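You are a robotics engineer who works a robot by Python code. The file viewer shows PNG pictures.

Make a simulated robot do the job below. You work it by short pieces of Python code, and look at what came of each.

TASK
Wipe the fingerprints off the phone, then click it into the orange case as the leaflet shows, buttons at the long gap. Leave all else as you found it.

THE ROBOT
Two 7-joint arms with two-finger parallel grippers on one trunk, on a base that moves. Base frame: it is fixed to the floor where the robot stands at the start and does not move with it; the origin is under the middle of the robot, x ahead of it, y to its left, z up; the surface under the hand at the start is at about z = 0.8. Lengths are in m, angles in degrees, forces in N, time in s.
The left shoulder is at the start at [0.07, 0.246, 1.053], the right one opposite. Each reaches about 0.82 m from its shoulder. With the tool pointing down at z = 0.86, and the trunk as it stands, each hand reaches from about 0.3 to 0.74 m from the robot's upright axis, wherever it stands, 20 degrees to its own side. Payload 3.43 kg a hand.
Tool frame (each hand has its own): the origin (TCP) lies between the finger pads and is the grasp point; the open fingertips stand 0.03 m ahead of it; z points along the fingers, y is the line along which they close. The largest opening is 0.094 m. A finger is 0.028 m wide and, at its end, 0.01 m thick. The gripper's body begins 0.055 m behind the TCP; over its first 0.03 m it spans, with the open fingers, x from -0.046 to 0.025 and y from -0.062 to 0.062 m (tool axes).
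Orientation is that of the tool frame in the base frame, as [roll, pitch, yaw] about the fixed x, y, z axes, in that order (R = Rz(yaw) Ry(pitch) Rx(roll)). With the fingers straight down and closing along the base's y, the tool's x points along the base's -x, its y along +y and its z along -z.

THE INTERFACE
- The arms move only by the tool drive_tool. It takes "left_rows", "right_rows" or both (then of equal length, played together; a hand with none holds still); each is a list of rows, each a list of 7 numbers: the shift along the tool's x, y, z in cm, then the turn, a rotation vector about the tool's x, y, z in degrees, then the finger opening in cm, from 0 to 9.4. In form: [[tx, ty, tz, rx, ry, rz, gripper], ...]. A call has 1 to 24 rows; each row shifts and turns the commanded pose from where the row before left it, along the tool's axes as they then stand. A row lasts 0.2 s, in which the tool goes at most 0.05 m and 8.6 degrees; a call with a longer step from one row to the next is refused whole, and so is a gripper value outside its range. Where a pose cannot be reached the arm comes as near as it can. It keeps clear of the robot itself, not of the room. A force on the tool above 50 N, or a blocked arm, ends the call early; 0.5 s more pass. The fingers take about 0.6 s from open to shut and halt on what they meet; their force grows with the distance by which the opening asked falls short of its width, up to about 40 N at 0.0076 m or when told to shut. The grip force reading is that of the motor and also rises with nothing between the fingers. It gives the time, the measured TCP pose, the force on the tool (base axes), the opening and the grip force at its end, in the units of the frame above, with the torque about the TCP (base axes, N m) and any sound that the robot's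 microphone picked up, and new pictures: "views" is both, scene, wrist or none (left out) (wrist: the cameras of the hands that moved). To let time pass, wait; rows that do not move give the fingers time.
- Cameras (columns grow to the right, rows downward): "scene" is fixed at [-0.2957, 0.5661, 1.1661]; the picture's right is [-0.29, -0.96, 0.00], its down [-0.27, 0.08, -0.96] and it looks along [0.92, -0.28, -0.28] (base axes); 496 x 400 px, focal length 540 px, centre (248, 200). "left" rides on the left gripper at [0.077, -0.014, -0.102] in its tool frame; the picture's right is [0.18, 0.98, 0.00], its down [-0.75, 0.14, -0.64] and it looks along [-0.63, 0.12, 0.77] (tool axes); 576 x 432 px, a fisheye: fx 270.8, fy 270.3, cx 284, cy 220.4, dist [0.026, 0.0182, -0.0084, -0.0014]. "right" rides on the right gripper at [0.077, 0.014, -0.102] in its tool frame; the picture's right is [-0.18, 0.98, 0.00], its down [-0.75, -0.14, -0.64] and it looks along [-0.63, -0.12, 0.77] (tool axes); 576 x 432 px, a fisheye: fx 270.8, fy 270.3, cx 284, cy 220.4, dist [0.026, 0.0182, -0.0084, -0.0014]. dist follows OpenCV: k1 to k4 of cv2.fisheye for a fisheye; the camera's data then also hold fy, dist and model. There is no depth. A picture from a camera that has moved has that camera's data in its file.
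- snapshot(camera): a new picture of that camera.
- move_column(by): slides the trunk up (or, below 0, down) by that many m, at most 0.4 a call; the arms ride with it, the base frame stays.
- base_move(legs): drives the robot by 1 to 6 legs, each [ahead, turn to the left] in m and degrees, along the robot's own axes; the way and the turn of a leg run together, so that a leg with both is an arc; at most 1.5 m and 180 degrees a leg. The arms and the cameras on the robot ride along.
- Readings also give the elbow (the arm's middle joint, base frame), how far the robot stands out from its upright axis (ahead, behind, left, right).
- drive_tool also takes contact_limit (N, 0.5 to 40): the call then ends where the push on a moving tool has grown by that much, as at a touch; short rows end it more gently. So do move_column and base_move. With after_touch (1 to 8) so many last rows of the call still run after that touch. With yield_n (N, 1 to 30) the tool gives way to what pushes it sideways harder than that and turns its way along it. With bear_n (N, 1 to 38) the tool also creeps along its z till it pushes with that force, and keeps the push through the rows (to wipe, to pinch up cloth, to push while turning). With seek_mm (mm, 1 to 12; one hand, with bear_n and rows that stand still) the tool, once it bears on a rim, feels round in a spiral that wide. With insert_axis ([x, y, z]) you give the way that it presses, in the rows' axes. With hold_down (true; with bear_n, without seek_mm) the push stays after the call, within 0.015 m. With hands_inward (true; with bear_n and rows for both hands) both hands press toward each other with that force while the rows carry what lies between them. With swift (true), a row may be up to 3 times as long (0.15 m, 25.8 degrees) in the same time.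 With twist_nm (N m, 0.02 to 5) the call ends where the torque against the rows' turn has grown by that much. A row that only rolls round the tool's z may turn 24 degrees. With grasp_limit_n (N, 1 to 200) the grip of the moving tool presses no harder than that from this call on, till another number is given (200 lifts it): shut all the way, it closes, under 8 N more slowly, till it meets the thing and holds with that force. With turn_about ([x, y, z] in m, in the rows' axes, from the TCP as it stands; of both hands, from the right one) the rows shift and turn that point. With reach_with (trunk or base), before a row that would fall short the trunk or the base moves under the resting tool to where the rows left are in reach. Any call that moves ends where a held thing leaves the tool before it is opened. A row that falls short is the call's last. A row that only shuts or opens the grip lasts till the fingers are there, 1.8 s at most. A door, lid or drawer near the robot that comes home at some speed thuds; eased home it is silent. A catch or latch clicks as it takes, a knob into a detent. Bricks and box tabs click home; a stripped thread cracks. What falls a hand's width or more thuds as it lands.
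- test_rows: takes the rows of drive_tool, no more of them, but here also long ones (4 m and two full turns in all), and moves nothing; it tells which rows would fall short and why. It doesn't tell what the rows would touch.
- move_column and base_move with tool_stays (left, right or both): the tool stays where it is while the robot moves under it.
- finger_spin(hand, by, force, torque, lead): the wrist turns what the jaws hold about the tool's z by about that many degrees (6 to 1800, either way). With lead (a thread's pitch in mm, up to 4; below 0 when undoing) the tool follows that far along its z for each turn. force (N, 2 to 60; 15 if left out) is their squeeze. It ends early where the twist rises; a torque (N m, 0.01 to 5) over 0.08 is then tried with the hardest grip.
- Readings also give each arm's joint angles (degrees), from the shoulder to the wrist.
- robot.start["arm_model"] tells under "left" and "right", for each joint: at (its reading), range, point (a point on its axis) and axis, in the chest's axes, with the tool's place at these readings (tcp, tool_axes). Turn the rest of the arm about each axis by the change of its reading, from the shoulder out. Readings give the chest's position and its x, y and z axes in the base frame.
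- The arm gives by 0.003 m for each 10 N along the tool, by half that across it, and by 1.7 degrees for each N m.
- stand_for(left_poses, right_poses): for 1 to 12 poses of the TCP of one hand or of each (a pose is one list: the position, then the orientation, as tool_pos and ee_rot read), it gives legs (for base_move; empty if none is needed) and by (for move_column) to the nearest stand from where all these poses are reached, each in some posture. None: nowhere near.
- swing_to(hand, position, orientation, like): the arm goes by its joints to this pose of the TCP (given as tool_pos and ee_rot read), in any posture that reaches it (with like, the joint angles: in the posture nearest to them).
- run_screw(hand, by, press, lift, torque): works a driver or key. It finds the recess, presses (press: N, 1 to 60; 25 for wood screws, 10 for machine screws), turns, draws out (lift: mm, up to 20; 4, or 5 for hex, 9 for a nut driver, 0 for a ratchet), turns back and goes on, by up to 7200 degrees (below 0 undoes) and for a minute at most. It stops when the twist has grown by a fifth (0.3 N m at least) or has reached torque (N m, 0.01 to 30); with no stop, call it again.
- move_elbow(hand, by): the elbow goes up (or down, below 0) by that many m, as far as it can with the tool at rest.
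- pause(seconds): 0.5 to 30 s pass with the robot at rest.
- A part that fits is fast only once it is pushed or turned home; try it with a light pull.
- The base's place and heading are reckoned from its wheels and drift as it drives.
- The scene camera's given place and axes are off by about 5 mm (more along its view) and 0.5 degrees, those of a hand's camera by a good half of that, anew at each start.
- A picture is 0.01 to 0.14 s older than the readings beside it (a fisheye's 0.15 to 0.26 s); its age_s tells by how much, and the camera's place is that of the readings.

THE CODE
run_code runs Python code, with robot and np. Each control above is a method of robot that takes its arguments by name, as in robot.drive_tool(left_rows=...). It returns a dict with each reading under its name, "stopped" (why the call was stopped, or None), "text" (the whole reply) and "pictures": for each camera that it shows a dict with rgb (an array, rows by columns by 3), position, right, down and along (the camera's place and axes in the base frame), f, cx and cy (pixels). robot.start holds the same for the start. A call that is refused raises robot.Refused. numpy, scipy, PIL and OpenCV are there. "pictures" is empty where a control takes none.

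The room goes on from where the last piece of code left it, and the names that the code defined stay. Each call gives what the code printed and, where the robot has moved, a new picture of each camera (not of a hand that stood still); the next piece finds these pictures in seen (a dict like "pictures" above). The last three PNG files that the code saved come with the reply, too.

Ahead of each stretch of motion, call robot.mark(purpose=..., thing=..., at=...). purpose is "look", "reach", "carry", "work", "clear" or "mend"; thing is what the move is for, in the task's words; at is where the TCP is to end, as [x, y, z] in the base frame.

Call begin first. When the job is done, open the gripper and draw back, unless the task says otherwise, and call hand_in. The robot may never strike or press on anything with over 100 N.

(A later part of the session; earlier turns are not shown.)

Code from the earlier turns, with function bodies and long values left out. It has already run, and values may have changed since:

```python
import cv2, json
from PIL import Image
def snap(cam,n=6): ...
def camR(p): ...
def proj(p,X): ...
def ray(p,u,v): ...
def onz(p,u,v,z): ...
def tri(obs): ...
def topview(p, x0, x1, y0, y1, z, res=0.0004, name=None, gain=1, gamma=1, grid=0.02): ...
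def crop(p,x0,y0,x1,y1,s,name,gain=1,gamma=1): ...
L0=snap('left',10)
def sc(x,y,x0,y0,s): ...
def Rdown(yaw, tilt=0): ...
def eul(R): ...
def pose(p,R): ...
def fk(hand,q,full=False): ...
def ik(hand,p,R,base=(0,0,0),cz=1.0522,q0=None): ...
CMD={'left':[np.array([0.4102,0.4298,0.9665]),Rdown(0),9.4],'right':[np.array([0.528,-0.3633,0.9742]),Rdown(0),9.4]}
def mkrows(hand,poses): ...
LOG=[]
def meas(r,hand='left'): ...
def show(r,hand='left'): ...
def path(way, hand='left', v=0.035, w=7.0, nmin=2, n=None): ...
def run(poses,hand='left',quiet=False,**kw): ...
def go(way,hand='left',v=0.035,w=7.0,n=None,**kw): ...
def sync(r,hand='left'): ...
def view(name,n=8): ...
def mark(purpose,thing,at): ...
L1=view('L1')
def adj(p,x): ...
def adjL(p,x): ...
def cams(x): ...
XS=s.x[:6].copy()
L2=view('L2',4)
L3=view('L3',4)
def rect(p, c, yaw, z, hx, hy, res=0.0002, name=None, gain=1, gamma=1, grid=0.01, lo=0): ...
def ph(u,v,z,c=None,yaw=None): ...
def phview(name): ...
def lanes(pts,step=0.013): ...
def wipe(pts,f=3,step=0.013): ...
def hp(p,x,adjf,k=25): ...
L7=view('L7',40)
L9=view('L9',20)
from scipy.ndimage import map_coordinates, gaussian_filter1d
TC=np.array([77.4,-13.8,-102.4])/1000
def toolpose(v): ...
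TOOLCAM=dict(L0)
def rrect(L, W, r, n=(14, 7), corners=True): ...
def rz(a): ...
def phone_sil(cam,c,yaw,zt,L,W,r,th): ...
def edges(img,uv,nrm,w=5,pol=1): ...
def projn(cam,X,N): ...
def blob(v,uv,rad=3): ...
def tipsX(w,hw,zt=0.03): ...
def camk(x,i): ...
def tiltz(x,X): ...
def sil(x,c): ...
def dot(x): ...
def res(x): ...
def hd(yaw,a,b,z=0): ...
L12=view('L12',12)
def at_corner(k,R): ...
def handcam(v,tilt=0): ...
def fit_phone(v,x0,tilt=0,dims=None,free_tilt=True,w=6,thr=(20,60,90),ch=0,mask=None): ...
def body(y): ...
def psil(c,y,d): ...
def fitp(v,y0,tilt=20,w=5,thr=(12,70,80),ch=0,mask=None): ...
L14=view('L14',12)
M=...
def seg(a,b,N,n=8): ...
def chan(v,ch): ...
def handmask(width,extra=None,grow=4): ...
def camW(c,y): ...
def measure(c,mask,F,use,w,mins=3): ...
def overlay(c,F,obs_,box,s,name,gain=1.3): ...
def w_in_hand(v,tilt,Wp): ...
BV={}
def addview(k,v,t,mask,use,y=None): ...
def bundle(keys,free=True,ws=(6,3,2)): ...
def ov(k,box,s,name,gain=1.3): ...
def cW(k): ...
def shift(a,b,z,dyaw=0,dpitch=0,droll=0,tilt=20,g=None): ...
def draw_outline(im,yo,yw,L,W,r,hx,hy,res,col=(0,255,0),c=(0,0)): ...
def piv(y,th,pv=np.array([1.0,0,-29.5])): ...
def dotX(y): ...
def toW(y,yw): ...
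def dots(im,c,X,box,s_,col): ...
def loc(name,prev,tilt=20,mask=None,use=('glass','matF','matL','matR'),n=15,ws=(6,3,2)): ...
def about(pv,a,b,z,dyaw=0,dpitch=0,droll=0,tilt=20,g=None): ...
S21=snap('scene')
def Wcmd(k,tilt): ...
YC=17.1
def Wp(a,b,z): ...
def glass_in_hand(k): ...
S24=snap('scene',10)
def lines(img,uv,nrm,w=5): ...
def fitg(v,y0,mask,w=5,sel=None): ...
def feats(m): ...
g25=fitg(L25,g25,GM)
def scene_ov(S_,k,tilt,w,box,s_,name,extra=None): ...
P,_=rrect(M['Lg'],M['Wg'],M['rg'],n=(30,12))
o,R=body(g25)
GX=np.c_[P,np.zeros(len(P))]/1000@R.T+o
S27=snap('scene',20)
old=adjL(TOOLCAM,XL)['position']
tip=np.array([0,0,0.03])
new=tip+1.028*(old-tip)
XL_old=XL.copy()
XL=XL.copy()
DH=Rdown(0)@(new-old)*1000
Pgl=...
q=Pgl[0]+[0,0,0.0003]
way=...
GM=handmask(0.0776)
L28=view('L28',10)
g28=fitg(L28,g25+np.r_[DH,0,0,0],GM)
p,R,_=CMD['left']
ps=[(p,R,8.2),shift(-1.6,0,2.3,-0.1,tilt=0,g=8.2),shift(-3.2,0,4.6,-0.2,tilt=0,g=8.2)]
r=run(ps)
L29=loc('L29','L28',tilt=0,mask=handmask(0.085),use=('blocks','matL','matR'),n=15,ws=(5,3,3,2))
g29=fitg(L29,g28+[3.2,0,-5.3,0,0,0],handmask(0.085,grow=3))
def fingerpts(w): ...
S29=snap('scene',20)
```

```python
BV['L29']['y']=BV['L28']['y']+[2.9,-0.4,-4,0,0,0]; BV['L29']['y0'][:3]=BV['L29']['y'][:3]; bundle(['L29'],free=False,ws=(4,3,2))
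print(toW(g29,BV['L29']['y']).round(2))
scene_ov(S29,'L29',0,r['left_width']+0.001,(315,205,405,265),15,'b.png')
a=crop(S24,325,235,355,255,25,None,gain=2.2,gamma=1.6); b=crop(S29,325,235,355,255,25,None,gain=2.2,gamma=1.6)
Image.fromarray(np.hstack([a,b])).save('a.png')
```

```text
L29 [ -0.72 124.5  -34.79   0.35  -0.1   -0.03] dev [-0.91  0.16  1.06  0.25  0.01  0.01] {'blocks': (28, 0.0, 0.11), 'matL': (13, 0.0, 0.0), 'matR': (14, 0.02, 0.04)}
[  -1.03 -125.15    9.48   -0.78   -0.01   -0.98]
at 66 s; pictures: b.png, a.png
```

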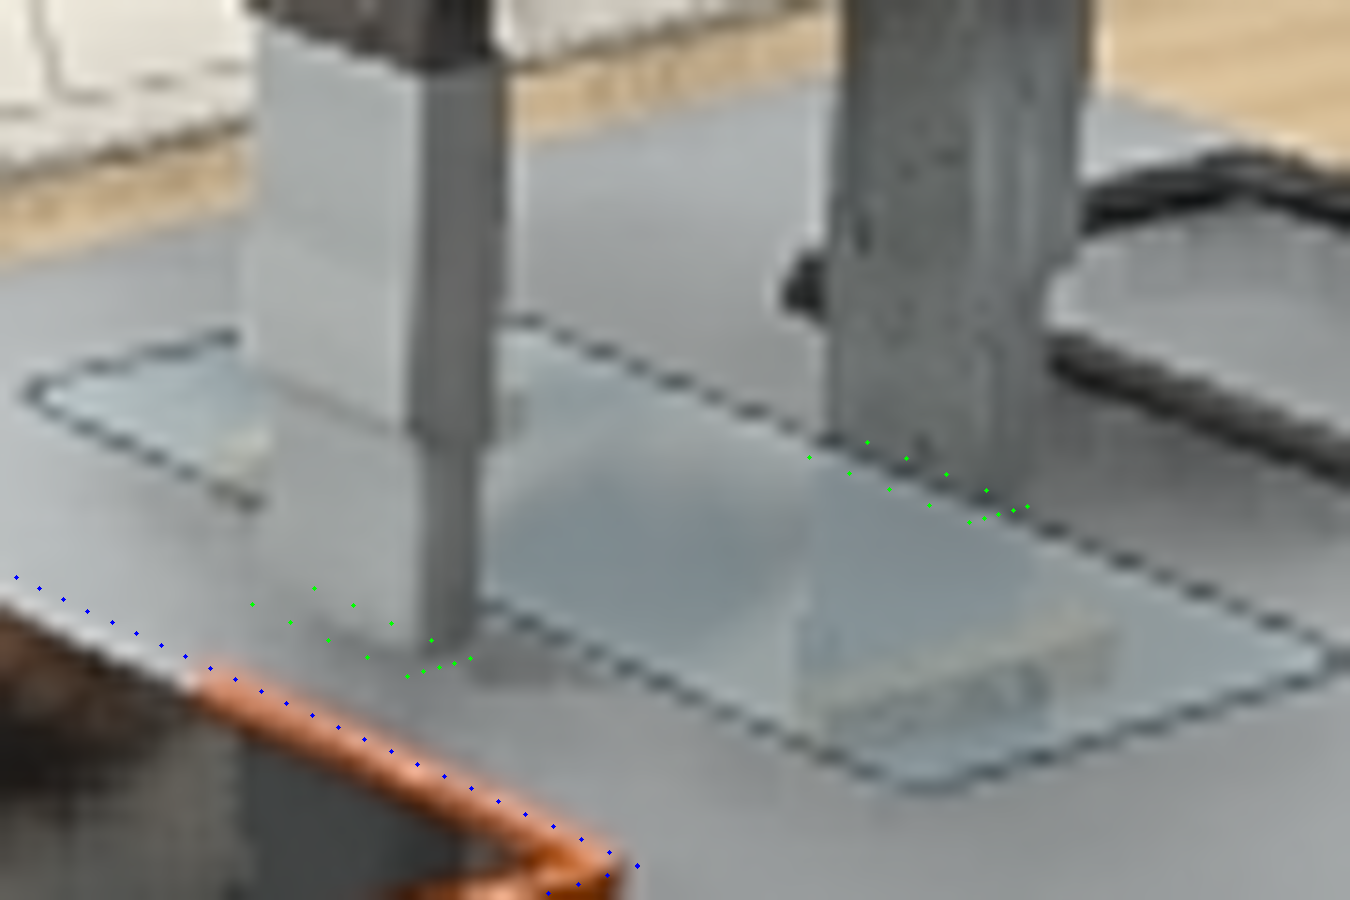

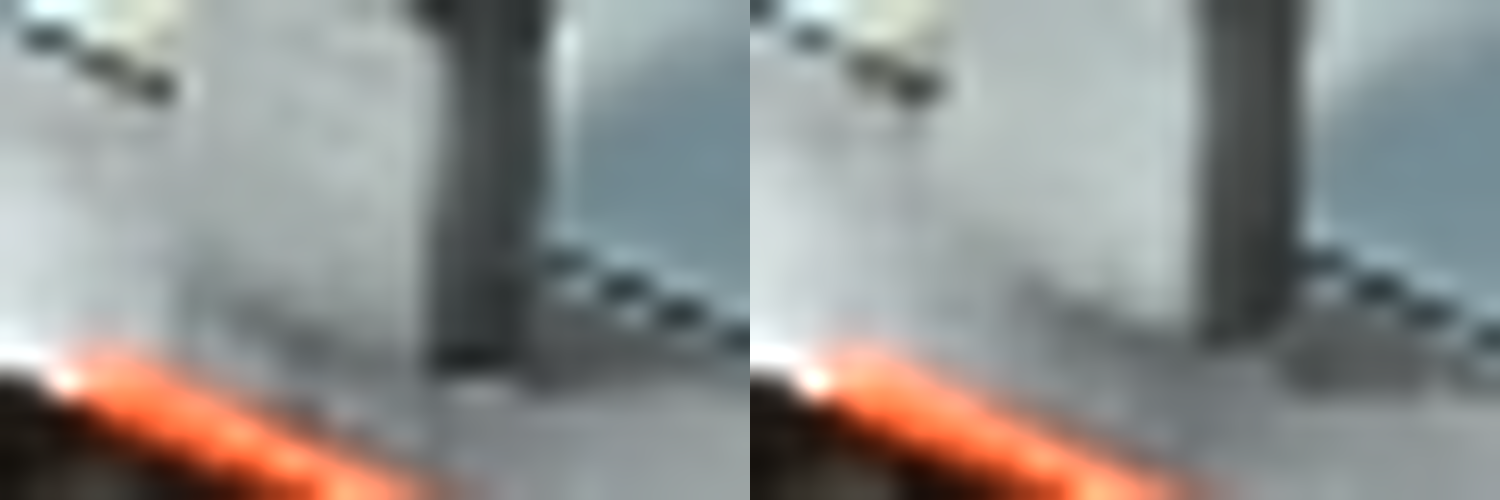

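```python
def face(v,XLx,xp=0.0133,res=0.0001):
    c=adjL(TOOLCAM,XLx); Z,Y=np.meshgrid(np.arange(-0.01,0.036,res),np.arange(-0.07,0.07,res),indexing='ij')
    uv=proj(c,np.stack([np.full_like(Z,xp),Y,Z],-1)).astype(np.float32)
    im=np.ascontiguousarray(np.clip(cv2.remap(v['avg'].astype(np.float32),uv[...,0],uv[...,1],cv2.INTER_CUBIC)*1.4,0,255).astype(np.uint8))
    for y in range(-70,70,5):
        cv2.line(im,((y+70)*10,395),((y+70)*10,405),(255,0,0),1); cv2.putText(im,str(y),((y+70)*10-10,425),0,0.4,(255,0,0),1)
    return im
ims=[face(v,XL_old) for v in (L0,L2,L7)]
Image.fromarray(np.vstack(ims)).save('a.png')
for v,w in((L0,94.2),(L9,92.7),(L1,85.2),(L12,85.8),(L14,75.7),(L2,50.8),(L7,10.6),(L3,10.2)):
    im=face(v,XL_old).astype(float); g=(im@[.299,.587,.114])[230:300].mean(0); d=abs(gaussian_filter1d(g,4,order=1)); o=[]
    for s in(-1,1):
        i0=int((70+s*(w/2+9.5))*10); o.append((i0-25+np.argmax(d[i0-25:i0+25]))/10-70)
    print(w,np.round(o,1),round(o[1]-o[0]-w,1),round((o[0]+o[1])/2,2))
```

```text
94.2 [-56.4  56.4] 18.6 0.0
92.7 [-56.   55.8] 19.1 -0.1
85.2 [-52.   51.5] 18.3 -0.25
85.8 [-52.5  52.4] 19.1 -0.05
75.7 [-47.5  47.6] 19.4 0.05
50.8 [-35.7  35.3] 20.2 -0.2
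10.6 [-16.7  15.6] 21.7 -0.55
10.2 [-16.8  15.8] 22.4 -0.5
at 66 s; pictures: a.png
```

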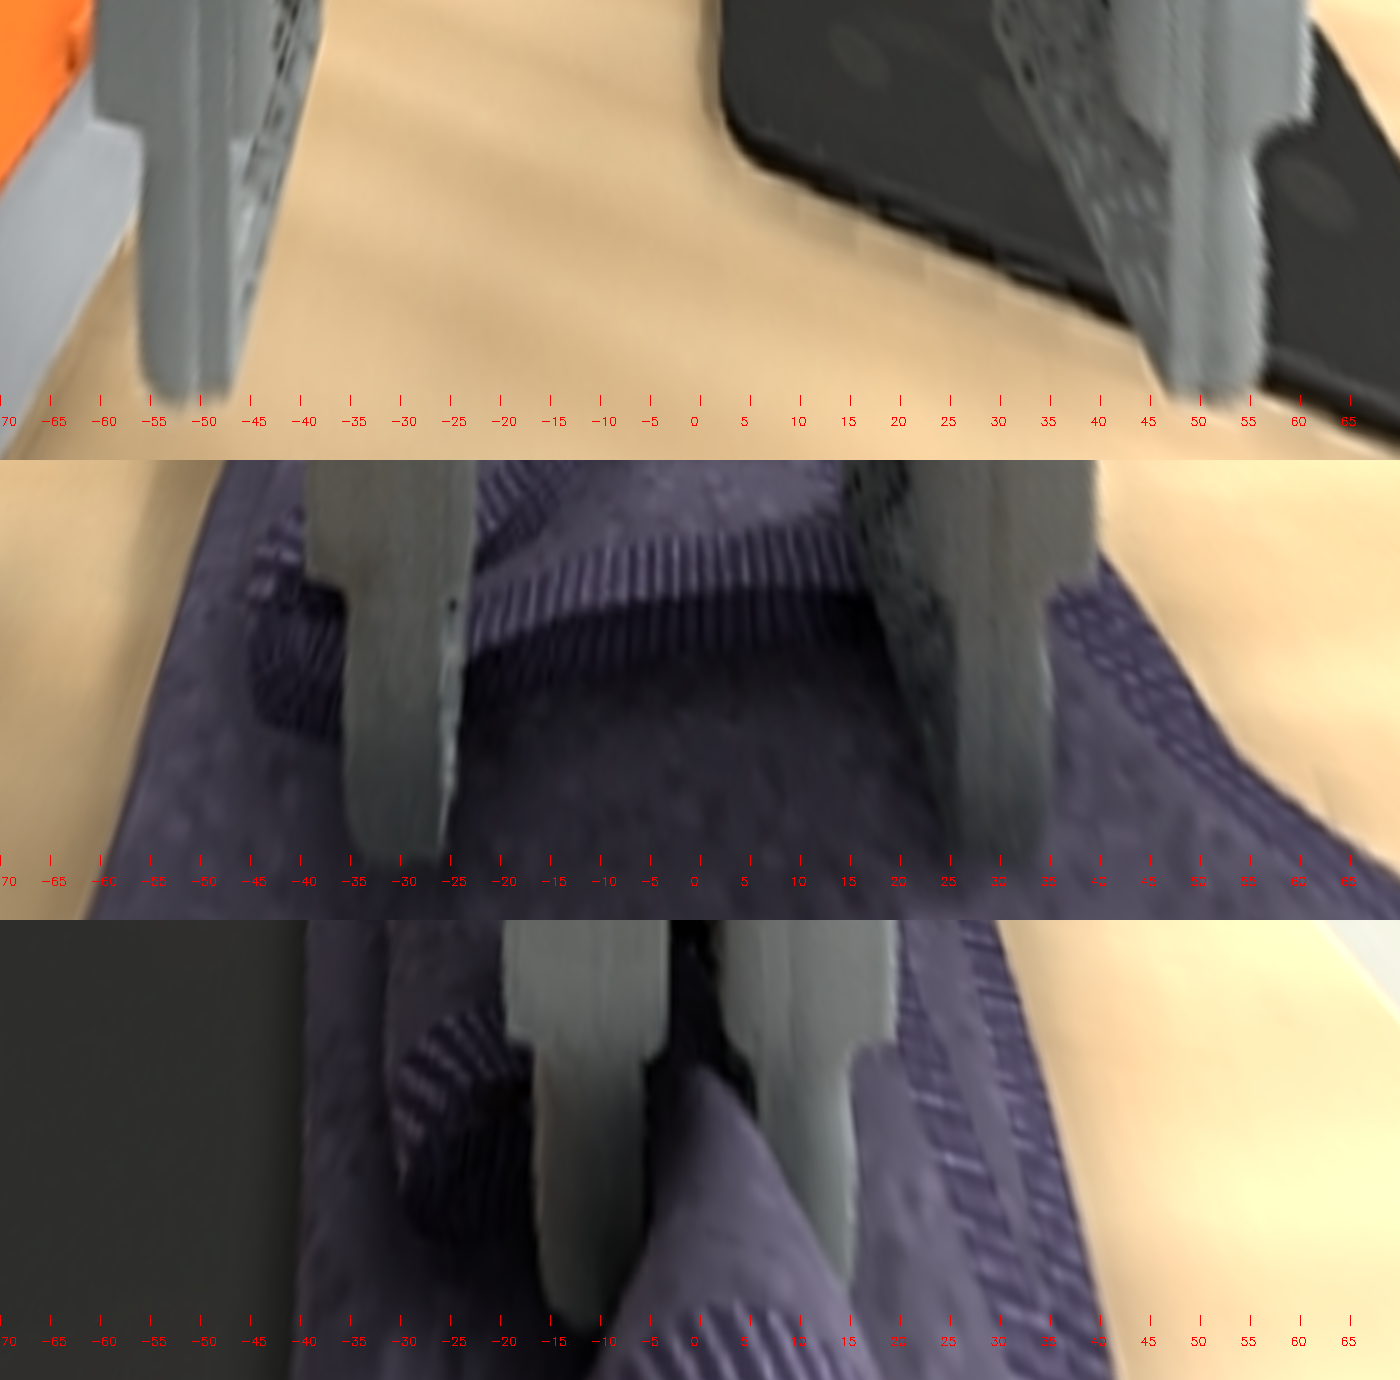

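```python
new2=tip+1.02*(old-tip); XL[:3]=camR(TOOLCAM)@(new2-TC)*1000; DH2=Rdown(0)@(new2-new)*1000; print(DH2)
w_=shift(0,-0.3,0.2,tilt=0,g=6.0)
mark('mend','screen glass',w_[0])
r=run([w_],grasp_limit_n=7)
GM=handmask(0.077)
L30=view('L30',15); g30=fitg(L30,g29+np.r_[DH2,0,0,0],GM)
assert abs(r['left_width']-0.0755)<0.001
# hand goal: W(0.9,0,45.5) ; L27 stood at W(1.82+1.6, 0.3, 44.1) with this command
cmd27=LOG[[i for i,(rr,cc) in enumerate(LOG) if rr['time_s']==62.4][0]][1]
goal=cmd27[0]+hd(YC,-0.25,-0.25,4.5)+hd(YC,0.8-g30[0]-3.42,-0.45-g30[1],2.5); Rg_=rz(0.1)@cmd27[1]
way=[shift(0,1,10,tilt=0),shift(0.5,35,24,0.1,tilt=0),(goal+hd(YC,0,-20,14),Rg_,6),(goal,Rg_,6)]
mark('carry','screen glass',goal-[0,0,0.005])
r=go(way,v=0.016)
L31=view('L31',20)
addview('L31',L31,0,GM,['blocks','matL','matF'],y=[g30[0]-0.8,0.5,-46.6,-0.3,0.25,-0.15]); BV['L31']['y0'][:3]=BV['L31']['y'][:3]; bundle(['L31'],free=False,ws=(3,3,2))
print('glass in W',toW(g30,BV['L31']['y']).round(2))
def gview(k,g,name):
    im=rect(cW(k),[0,0],0,M['H']/1000,0.095,0.055,res=0.00015,gain=1.5,gamma=0.8); im0=im.copy(); draw_outline(im,g,BV[k]['y'],161.0,75.2,9.2,0.095,0.055,0.00015); Image.fromarray(np.hstack([im0,im])).save(name)
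gview('L31',g30,'a.png')
S31=snap('scene',12); o,R=body(g30); scene_ov(S31,'L31',0,0.077,(255,220,345,280),15,'b.png',np.c_[P,np.zeros(len(P))]/1000@R.T+o)
```

```text
[ 0.64751597  0.12010141 -1.04317763]
t 67.2 stopped None pos [0.5392 0.1234 0.8454] d(mm) [-0.9  0.4 -1.6] rot [180.0, 0.1, -163.1] drot [ 0.03 -0.1   0.2 ]
  F [-0.6, -0.4, 0.0] T [0.01, 0.04, -0.01] w 0.0756 gf 10.3 q [137.8, -12.1, 9.1, 89.7, 18.1, -54.5, 43.6] chest [0.0002, 0.0004, 1.0518]
  >> left joints allow a turn about the tool's z of: [270.0, -20.0]
glass in hand [  0.11  -0.06 -27.01  -0.4   -0.07  -1.11] n 27 rms 0.05
t 69.8 stopped None pos [0.5067 0.246  0.8534] d(mm) [ 0.2  1.9 -2.2] rot [179.8, -0.3, -162.7] drot [ 0.1   0.35 -0.15]
  F [0.6, -0.6, -0.2] T [0.0, -0.01, 0.0] w 0.0756 gf 10.4 q [144.8, 0.3, 0.4, 102.8, 12.1, -49.3, 30.9] chest [0.0002, 0.0006, 1.0518]
  >> left joints allow a turn about the tool's z of: [260.0, -90.0]
L31 [ -2.66   0.34 -47.22  -0.24   0.42  -0.13] dev [-1.98 -0.16 -0.62  0.03  0.17  0.04] {'blocks': (25, -0.01, 0.09), 'matL': (10, -0.02, 0.07), 'matF': (8, -0.01, 0.04)}
glass in W [ 2.93 -0.43 20.18 -0.16 -0.49 -0.98]
at 70 s; pictures: scene, left, a.png, b.png
```

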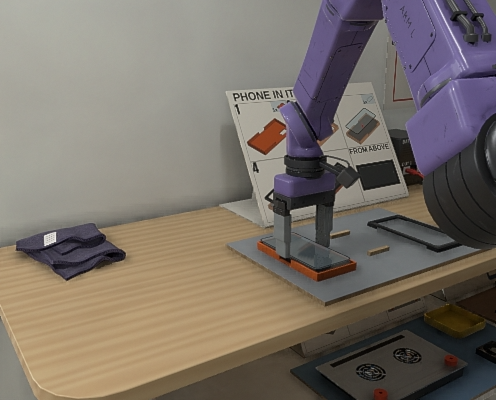

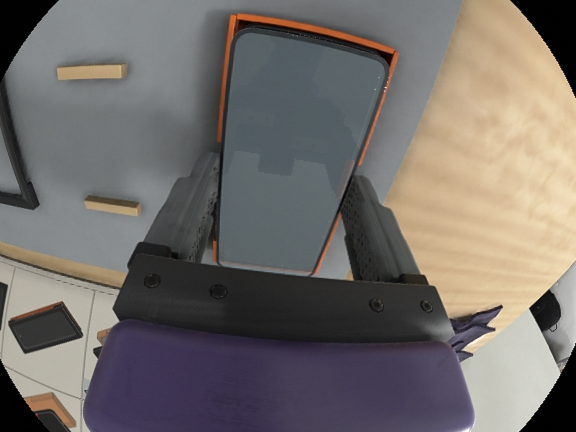

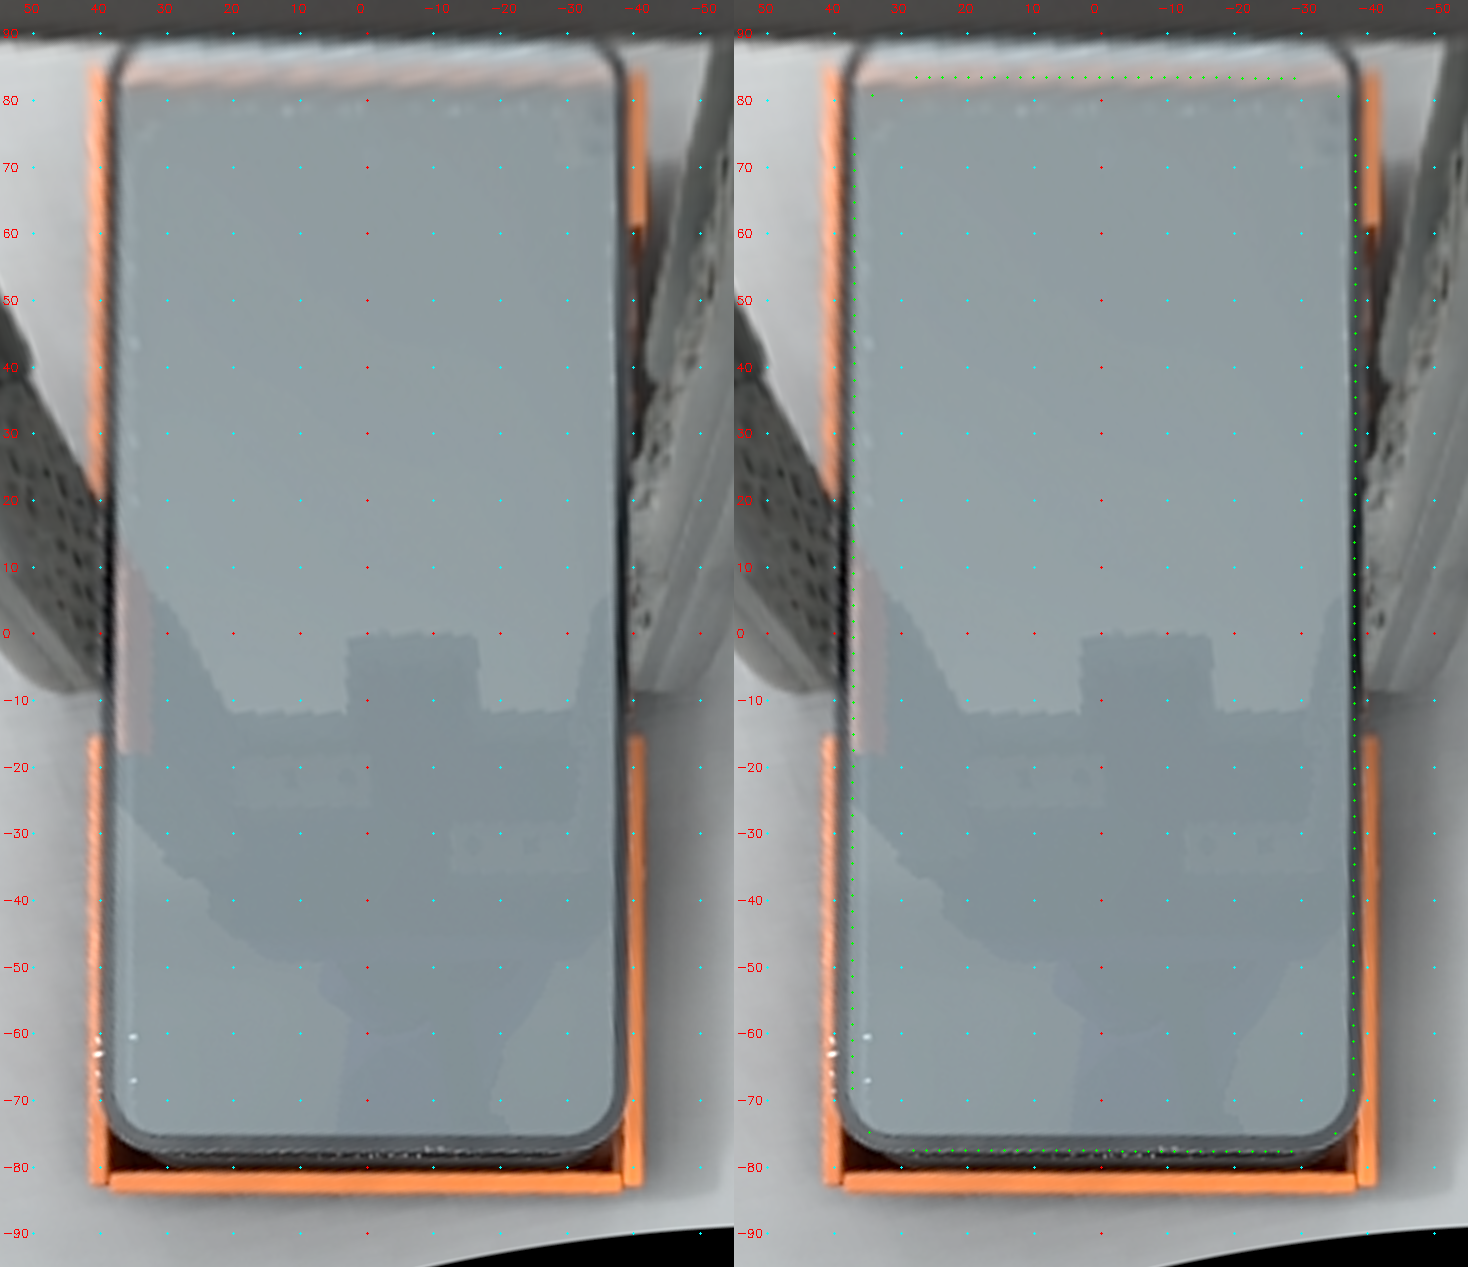

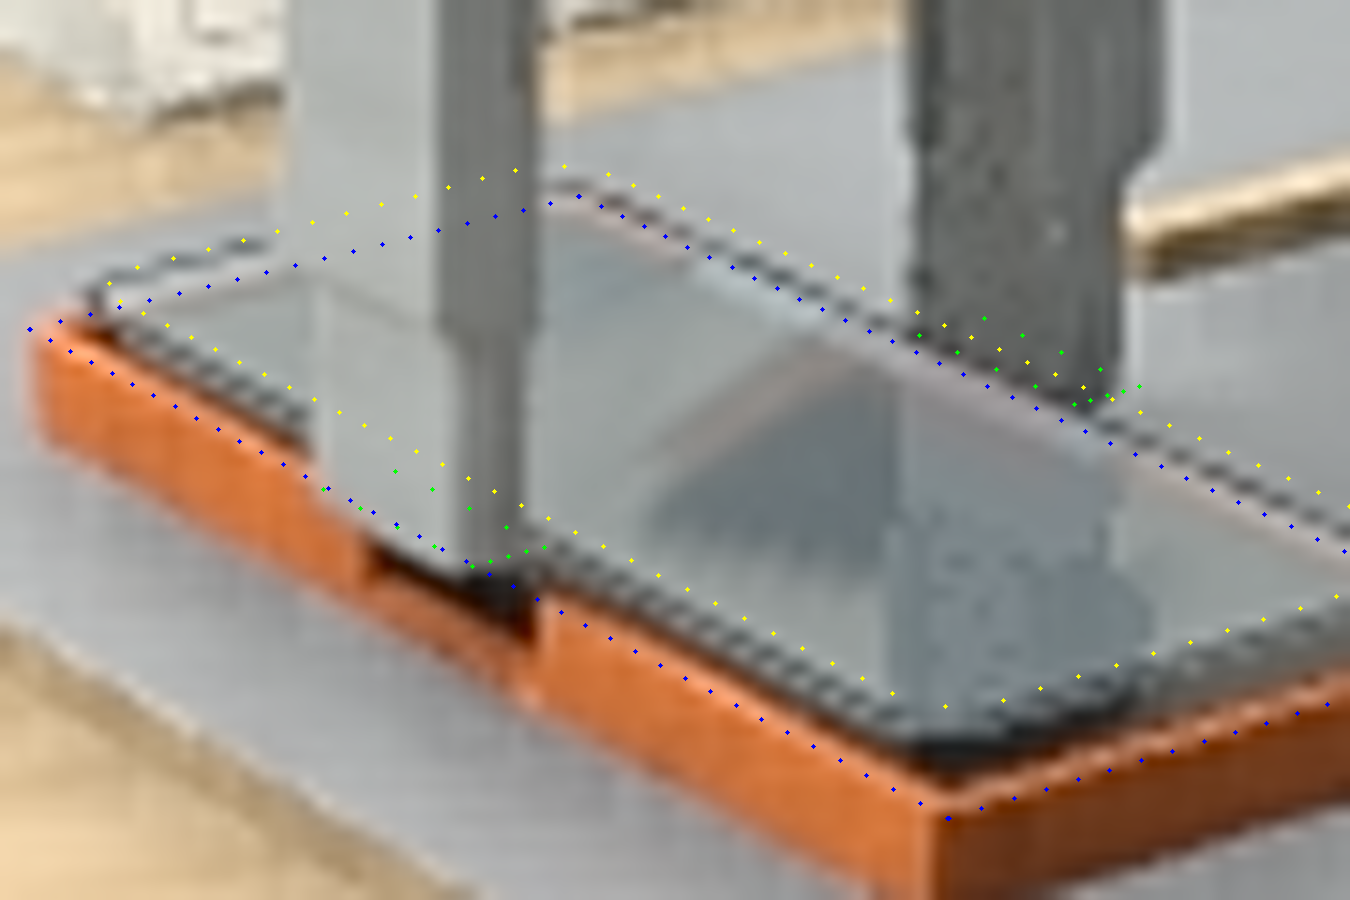

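```python
ps=[shift(-1.4,0.2,-0.5,0.1,tilt=0),shift(-2.2,0.3,-1.6,0.15,0.2,tilt=0),shift(-2.2,0.3,-2.8,0.15,0.2,tilt=0)]
mark('carry','screen glass',ps[-1][0])
r=run(ps)
L32=view('L32',20)
addview('L32',L32,0,GM,['blocks','matL','matF'],y=BV['L31']['y']+[2.2,-0.3,3,0,-0.2,0]); BV['L32']['y0'][:3]=BV['L32']['y'][:3]; bundle(['L32'],free=False,ws=(3,3,2))
print('glass in W',toW(g30,BV['L32']['y']).round(2)); fitg(L32,g30,GM,w=2)
gview('L32',g30,'a.png')
S32=snap('scene',12); o,R=body(g30); scene_ov(S32,'L32',0,0.077,(255,220,345,280),15,'b.png',np.c_[P,np.zeros(len(P))]/1000@R.T+o)
a=crop(L30,205,10,405,280,3.5,None,gain=1.5); b=crop(L32,205,10,405,280,3.5,None,gain=1.5); Image.fromarray(np.hstack([a,b])).save('c.png')
```

```text
t 70.8 stopped None pos [0.5034 0.2442 0.8509] d(mm) [-0.9  0.5 -1.9] rot [180.0, 0.1, -162.2] drot [-0.03  0.1   0.2 ]
  F [-0.6, -0.1, 0.0] T [-0.01, -0.02, 0.01] w 0.0756 gf 10.4 q [145.0, 0.2, 0.4, 103.8, 12.0, -47.8, 30.9] chest [0.0002, 0.0005, 1.0518]
  >> left joints allow a turn about the tool's z of: [260.0, -80.0]
L32 [  0.37  -0.83 -43.96  -0.77   0.02   0.05] dev [ 0.83 -0.87  0.25 -0.02  0.15 -0.08] {'blocks': (24, -0.05, 0.08), 'matL': (9, 0.0, 0.05), 'matF': (8, -0.01, 0.06)}
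glass in W [-0.26  0.78 16.95  0.37 -0.09 -1.15]
glass in hand [  0.    -0.18 -27.02  -0.3   -0.23  -0.94] n 26 rms 0.41
at 71 s; pictures: scene, a.png, b.png, c.png
```

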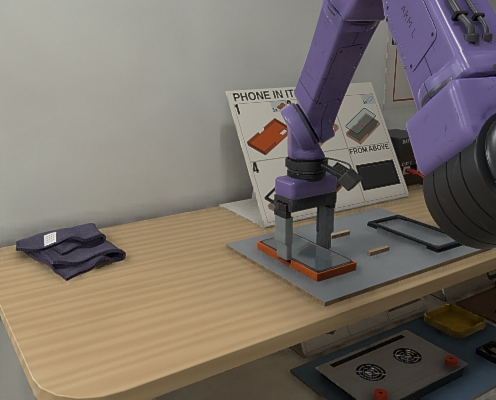

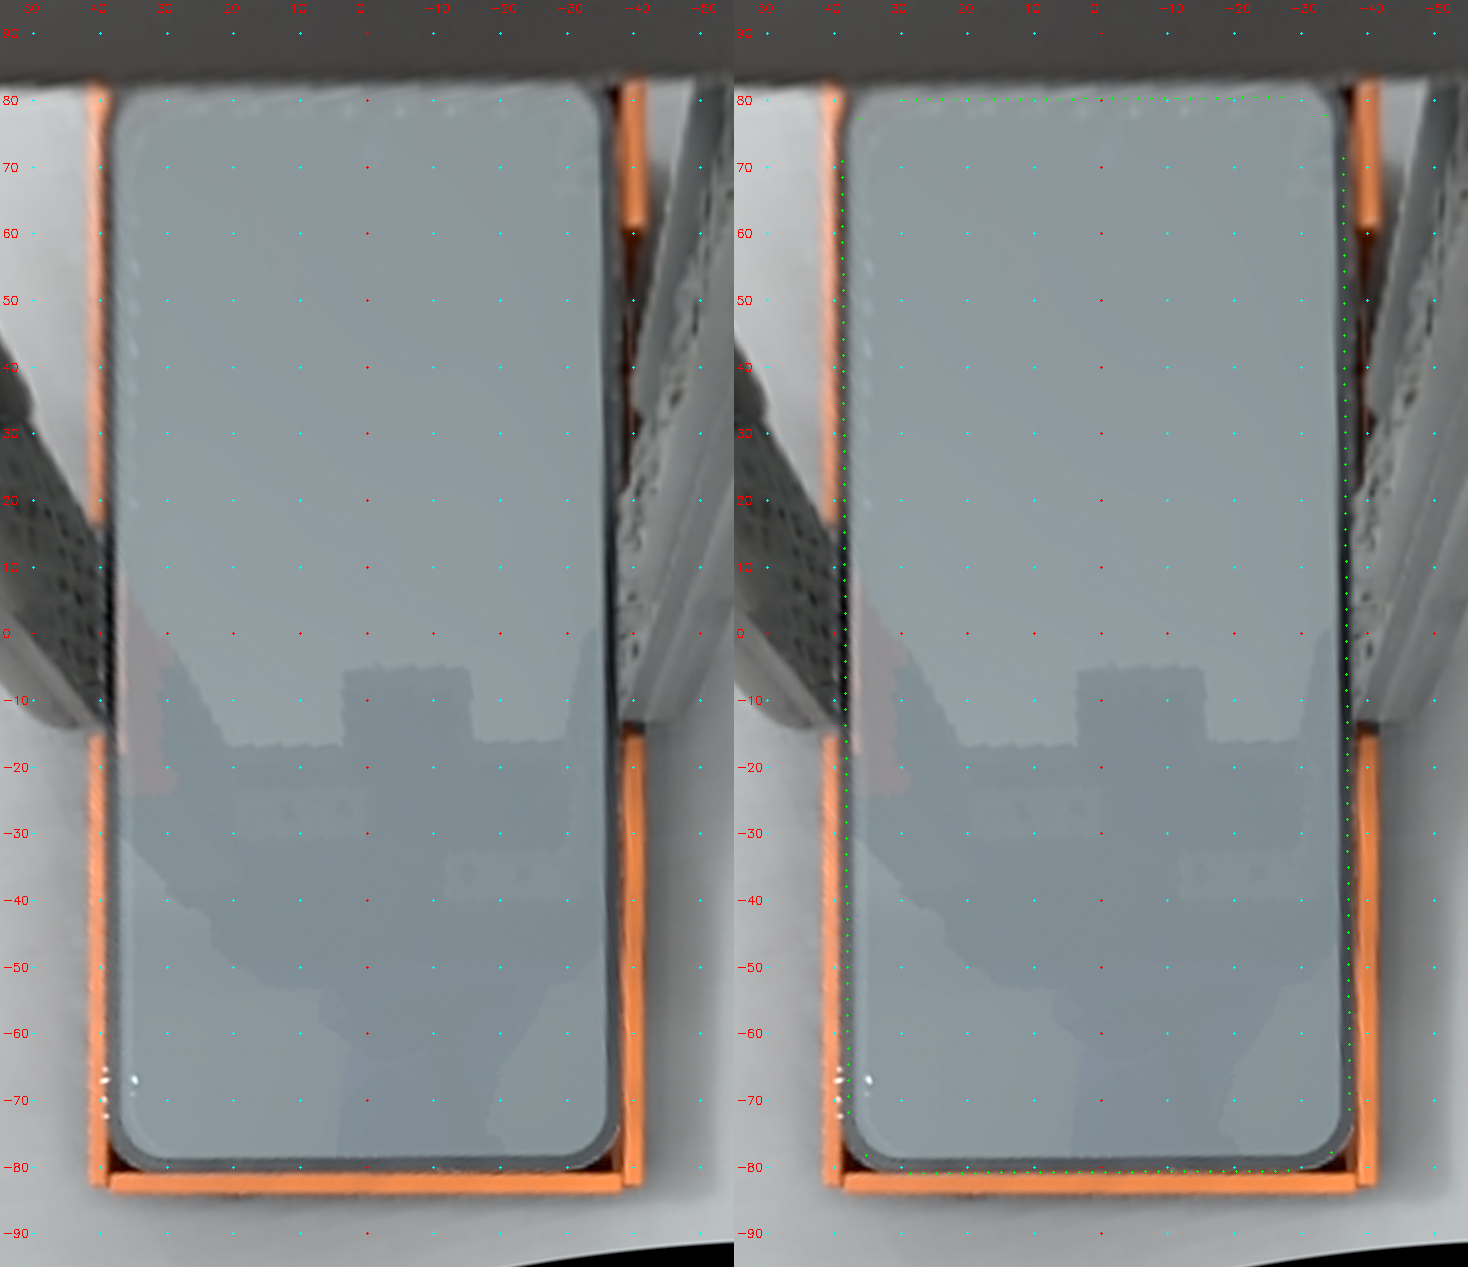

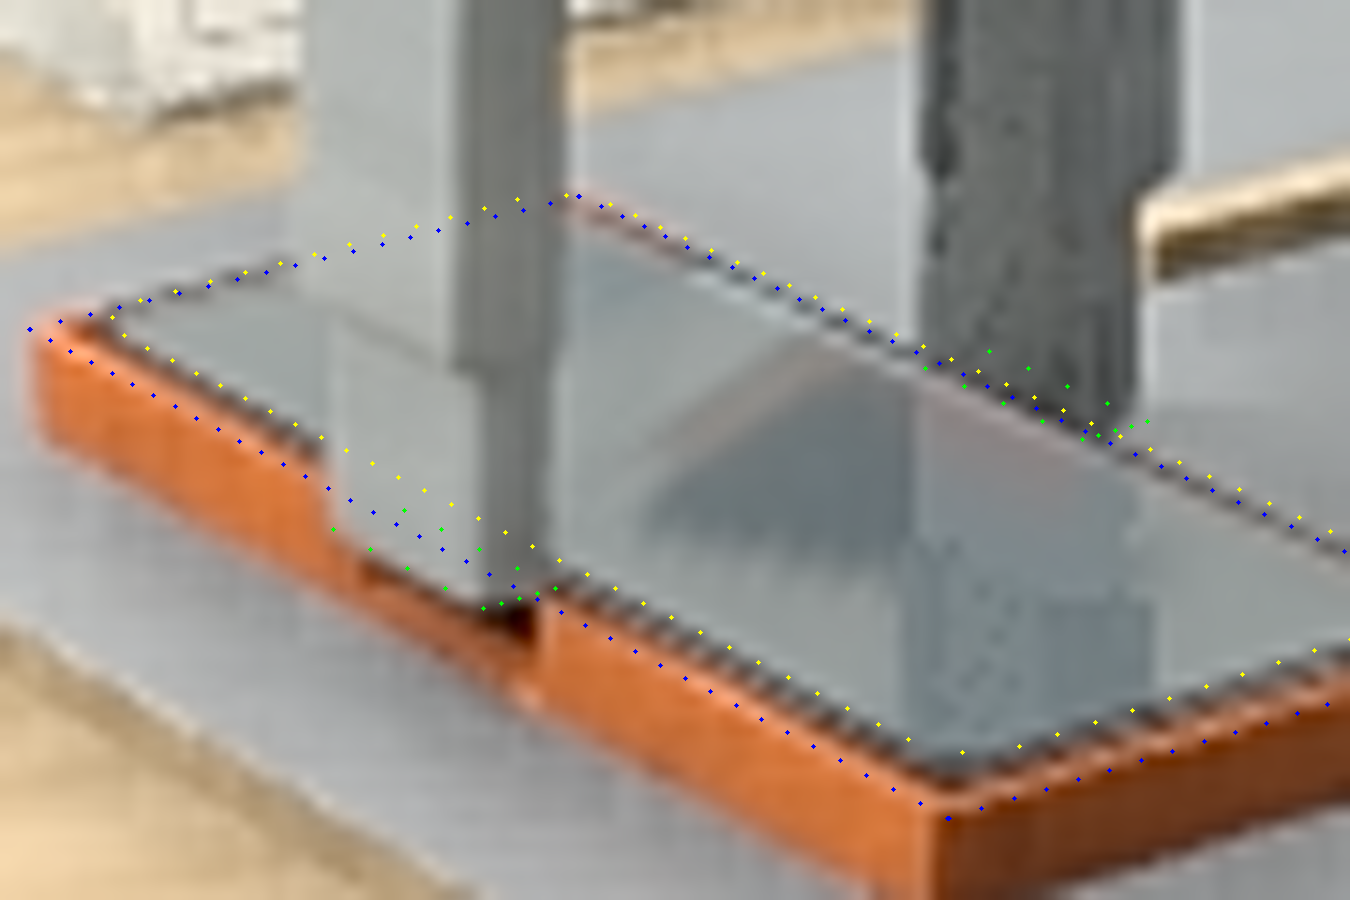

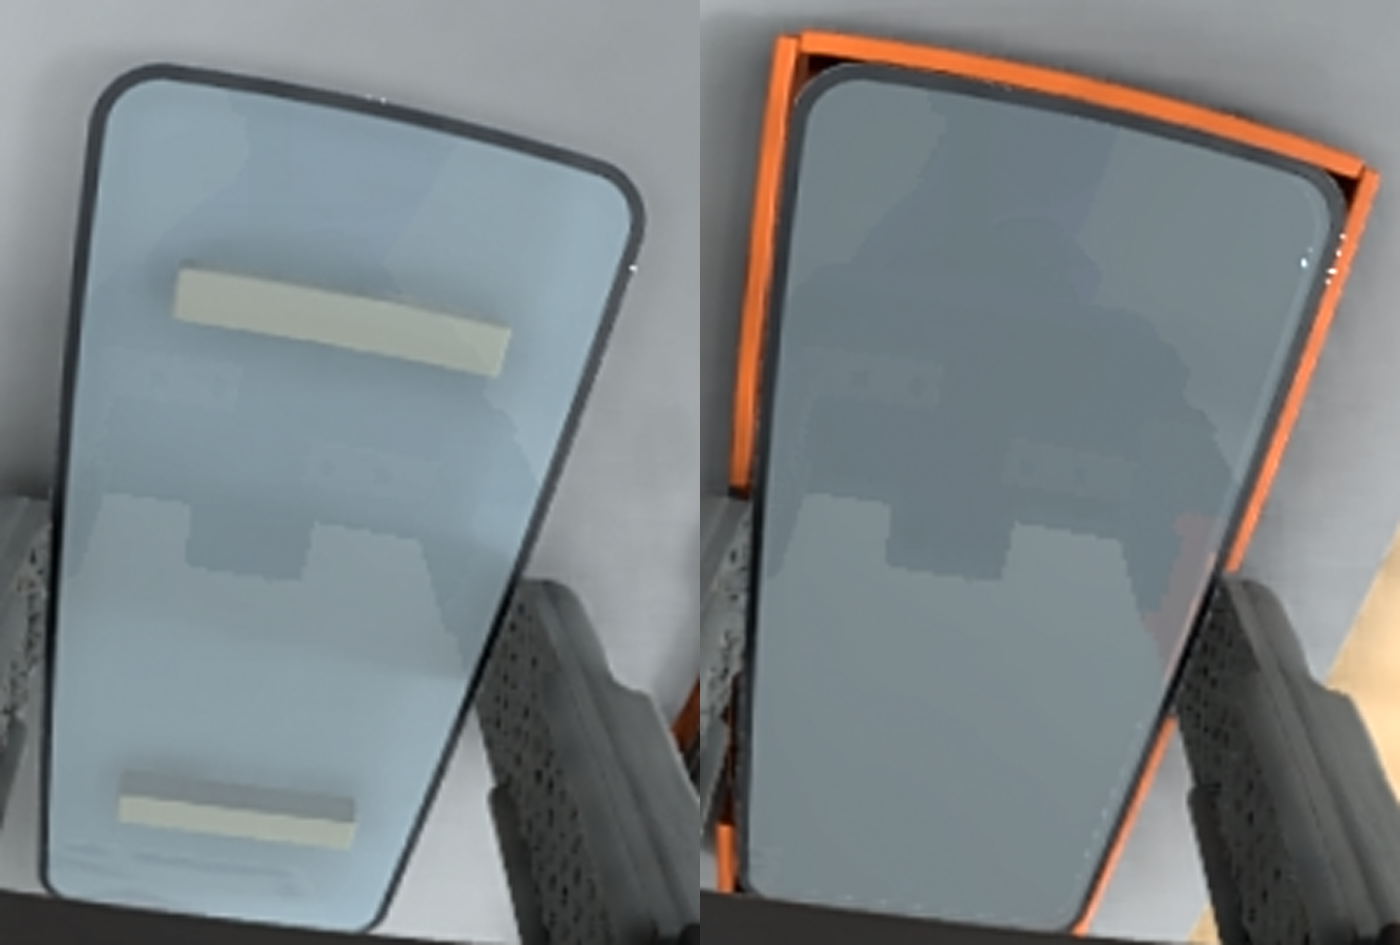

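```python
def gstep(name,prev,a,b,z,dy=0,**kw):
    ps=[shift(a,b,z,dy,tilt=0)]
    mark('carry','screen glass',ps[-1][0]); r=run(ps,**kw)
    v=view(name,20); addview(name,v,0,GM,['blocks','matL','matF'],y=BV[prev]['y']-[a,b,z,dy,0,0]); BV[name]['y0'][:3]=BV[name]['y'][:3]; bundle([name],free=False,ws=(3,3,2))
    print('glass in W',toW(g30,BV[name]['y']).round(2)); gview(name,g30,'a.png'); return r
r=gstep('L33','L32',0.7,-0.7,-0.5,-0.25)
```

```text
t 71.1 stopped None pos [0.5033 0.2443 0.8506] d(mm) [-1.9  1.  -1.7] rot [180.0, 0.1, -162.7] drot [-0.03  0.1  -0.05]
  F [1.3, -0.7, -0.3] T [0.0, 0.02, -0.03] w 0.0756 gf 9.9 q [145.0, 0.2, 0.4, 103.8, 11.8, -47.8, 30.6] chest [0.0001, 0.0005, 1.0518]
  >> left joints allow a turn about the tool's z of: [260.0, -80.0]
L33 [  0.01  -0.82 -43.04  -0.71  -0.01   0.02] dev [ 0.34 -0.68  0.42 -0.34  0.04 -0.04] {'blocks': (24, -0.01, 0.08), 'matL': (9, 0.02, 0.08), 'matF': (8, -0.06, 0.07)}
glass in W [ 0.09  0.76 16.03  0.32 -0.05 -1.13]
at 71 s; pictures: scene, a.png
```

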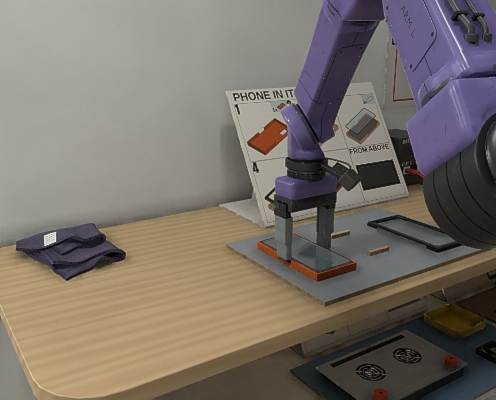

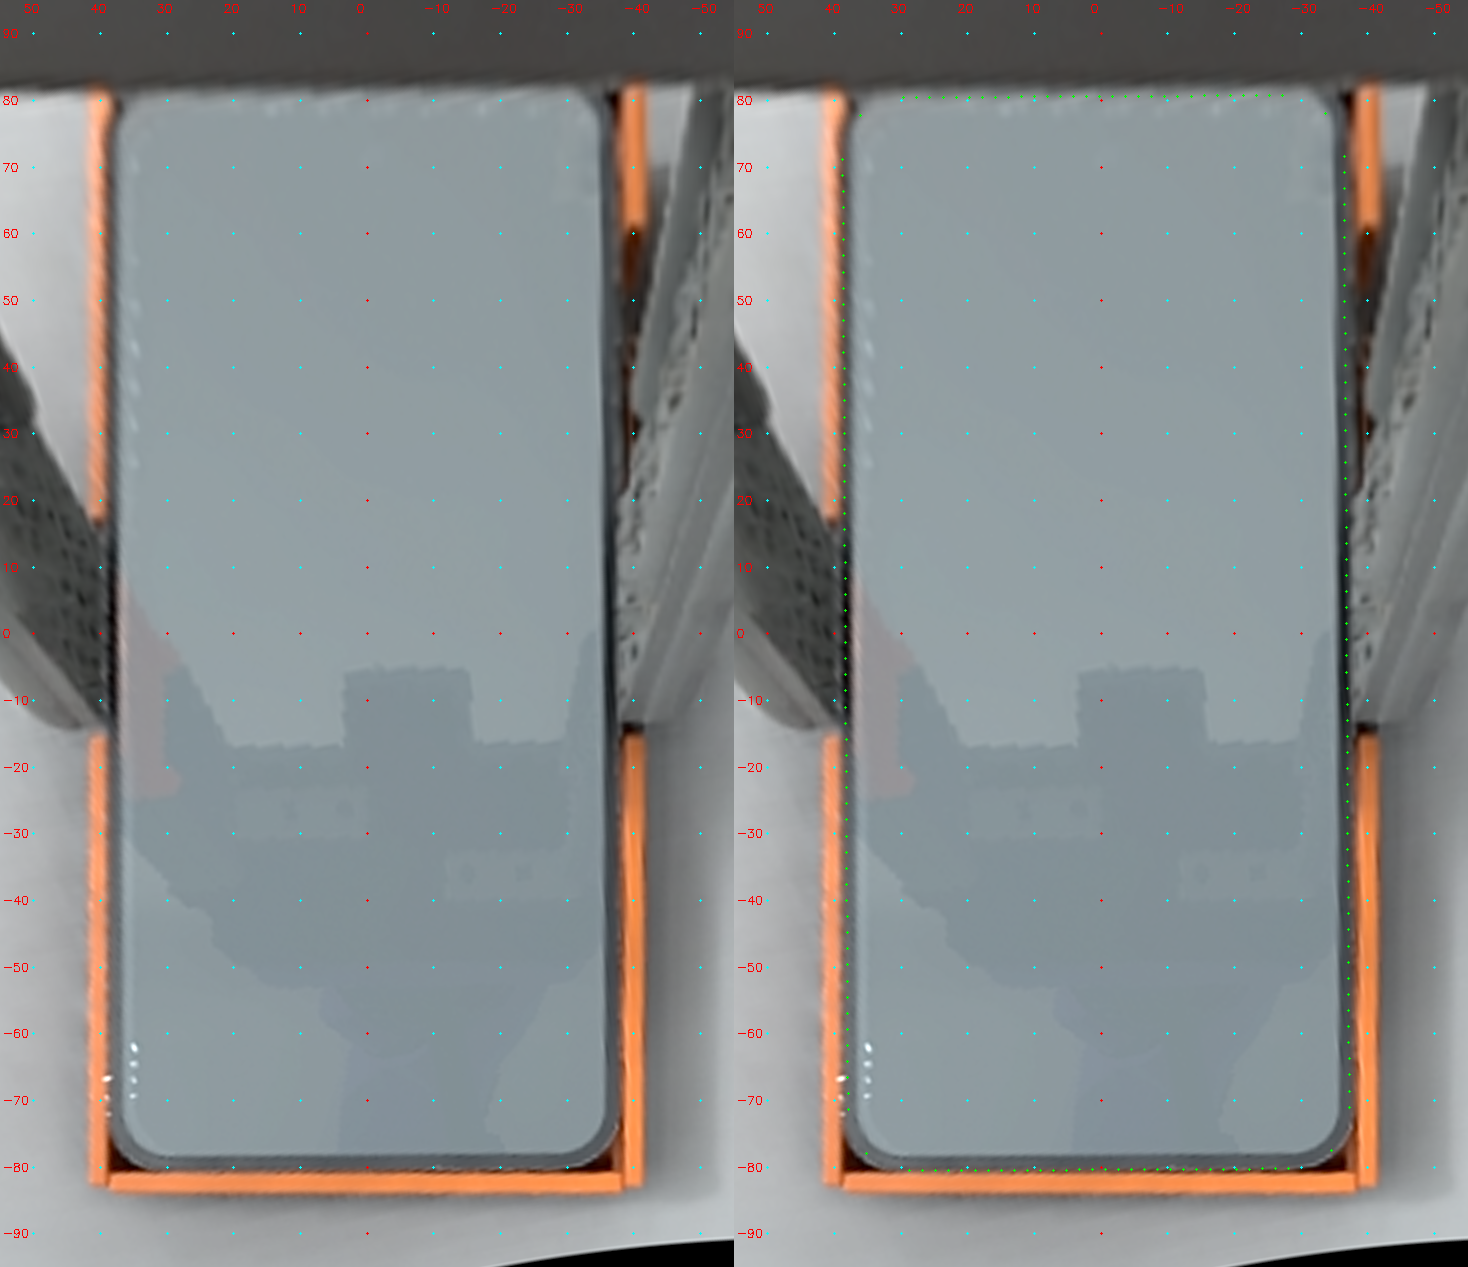

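```python
r=gstep('L34','L33',0.5,-0.8,-0.5,-0.25)
```

```text
t 71.5 stopped None pos [0.5051 0.2435 0.8492] d(mm) [-0.8  0.8 -2.6] rot [180.0, 0.1, -162.8] drot [-0.03  0.1   0.1 ]
  F [0.1, 0.6, 0.1] T [0.01, 0.02, 0.04] w 0.0756 gf 9.5 q [144.8, 0.1, 0.6, 103.5, 11.9, -47.9, 30.7] chest [0.0002, 0.0005, 1.0518]
  >> left joints allow a turn about the tool's z of: [260.0, -80.0]
L34 [ -0.12  -0.58 -43.02  -0.3   -0.02  -0.04] dev [ 0.37 -0.57 -0.47 -0.01  0.07 -0.01] {'blocks': (24, -0.01, 0.08), 'matL': (9, -0.02, 0.13), 'matF': (8, -0.03, 0.05)}
glass in W [ 0.23  0.51 16.   -0.1  -0.04 -1.06]
at 71 s; pictures: scene, a.png
```

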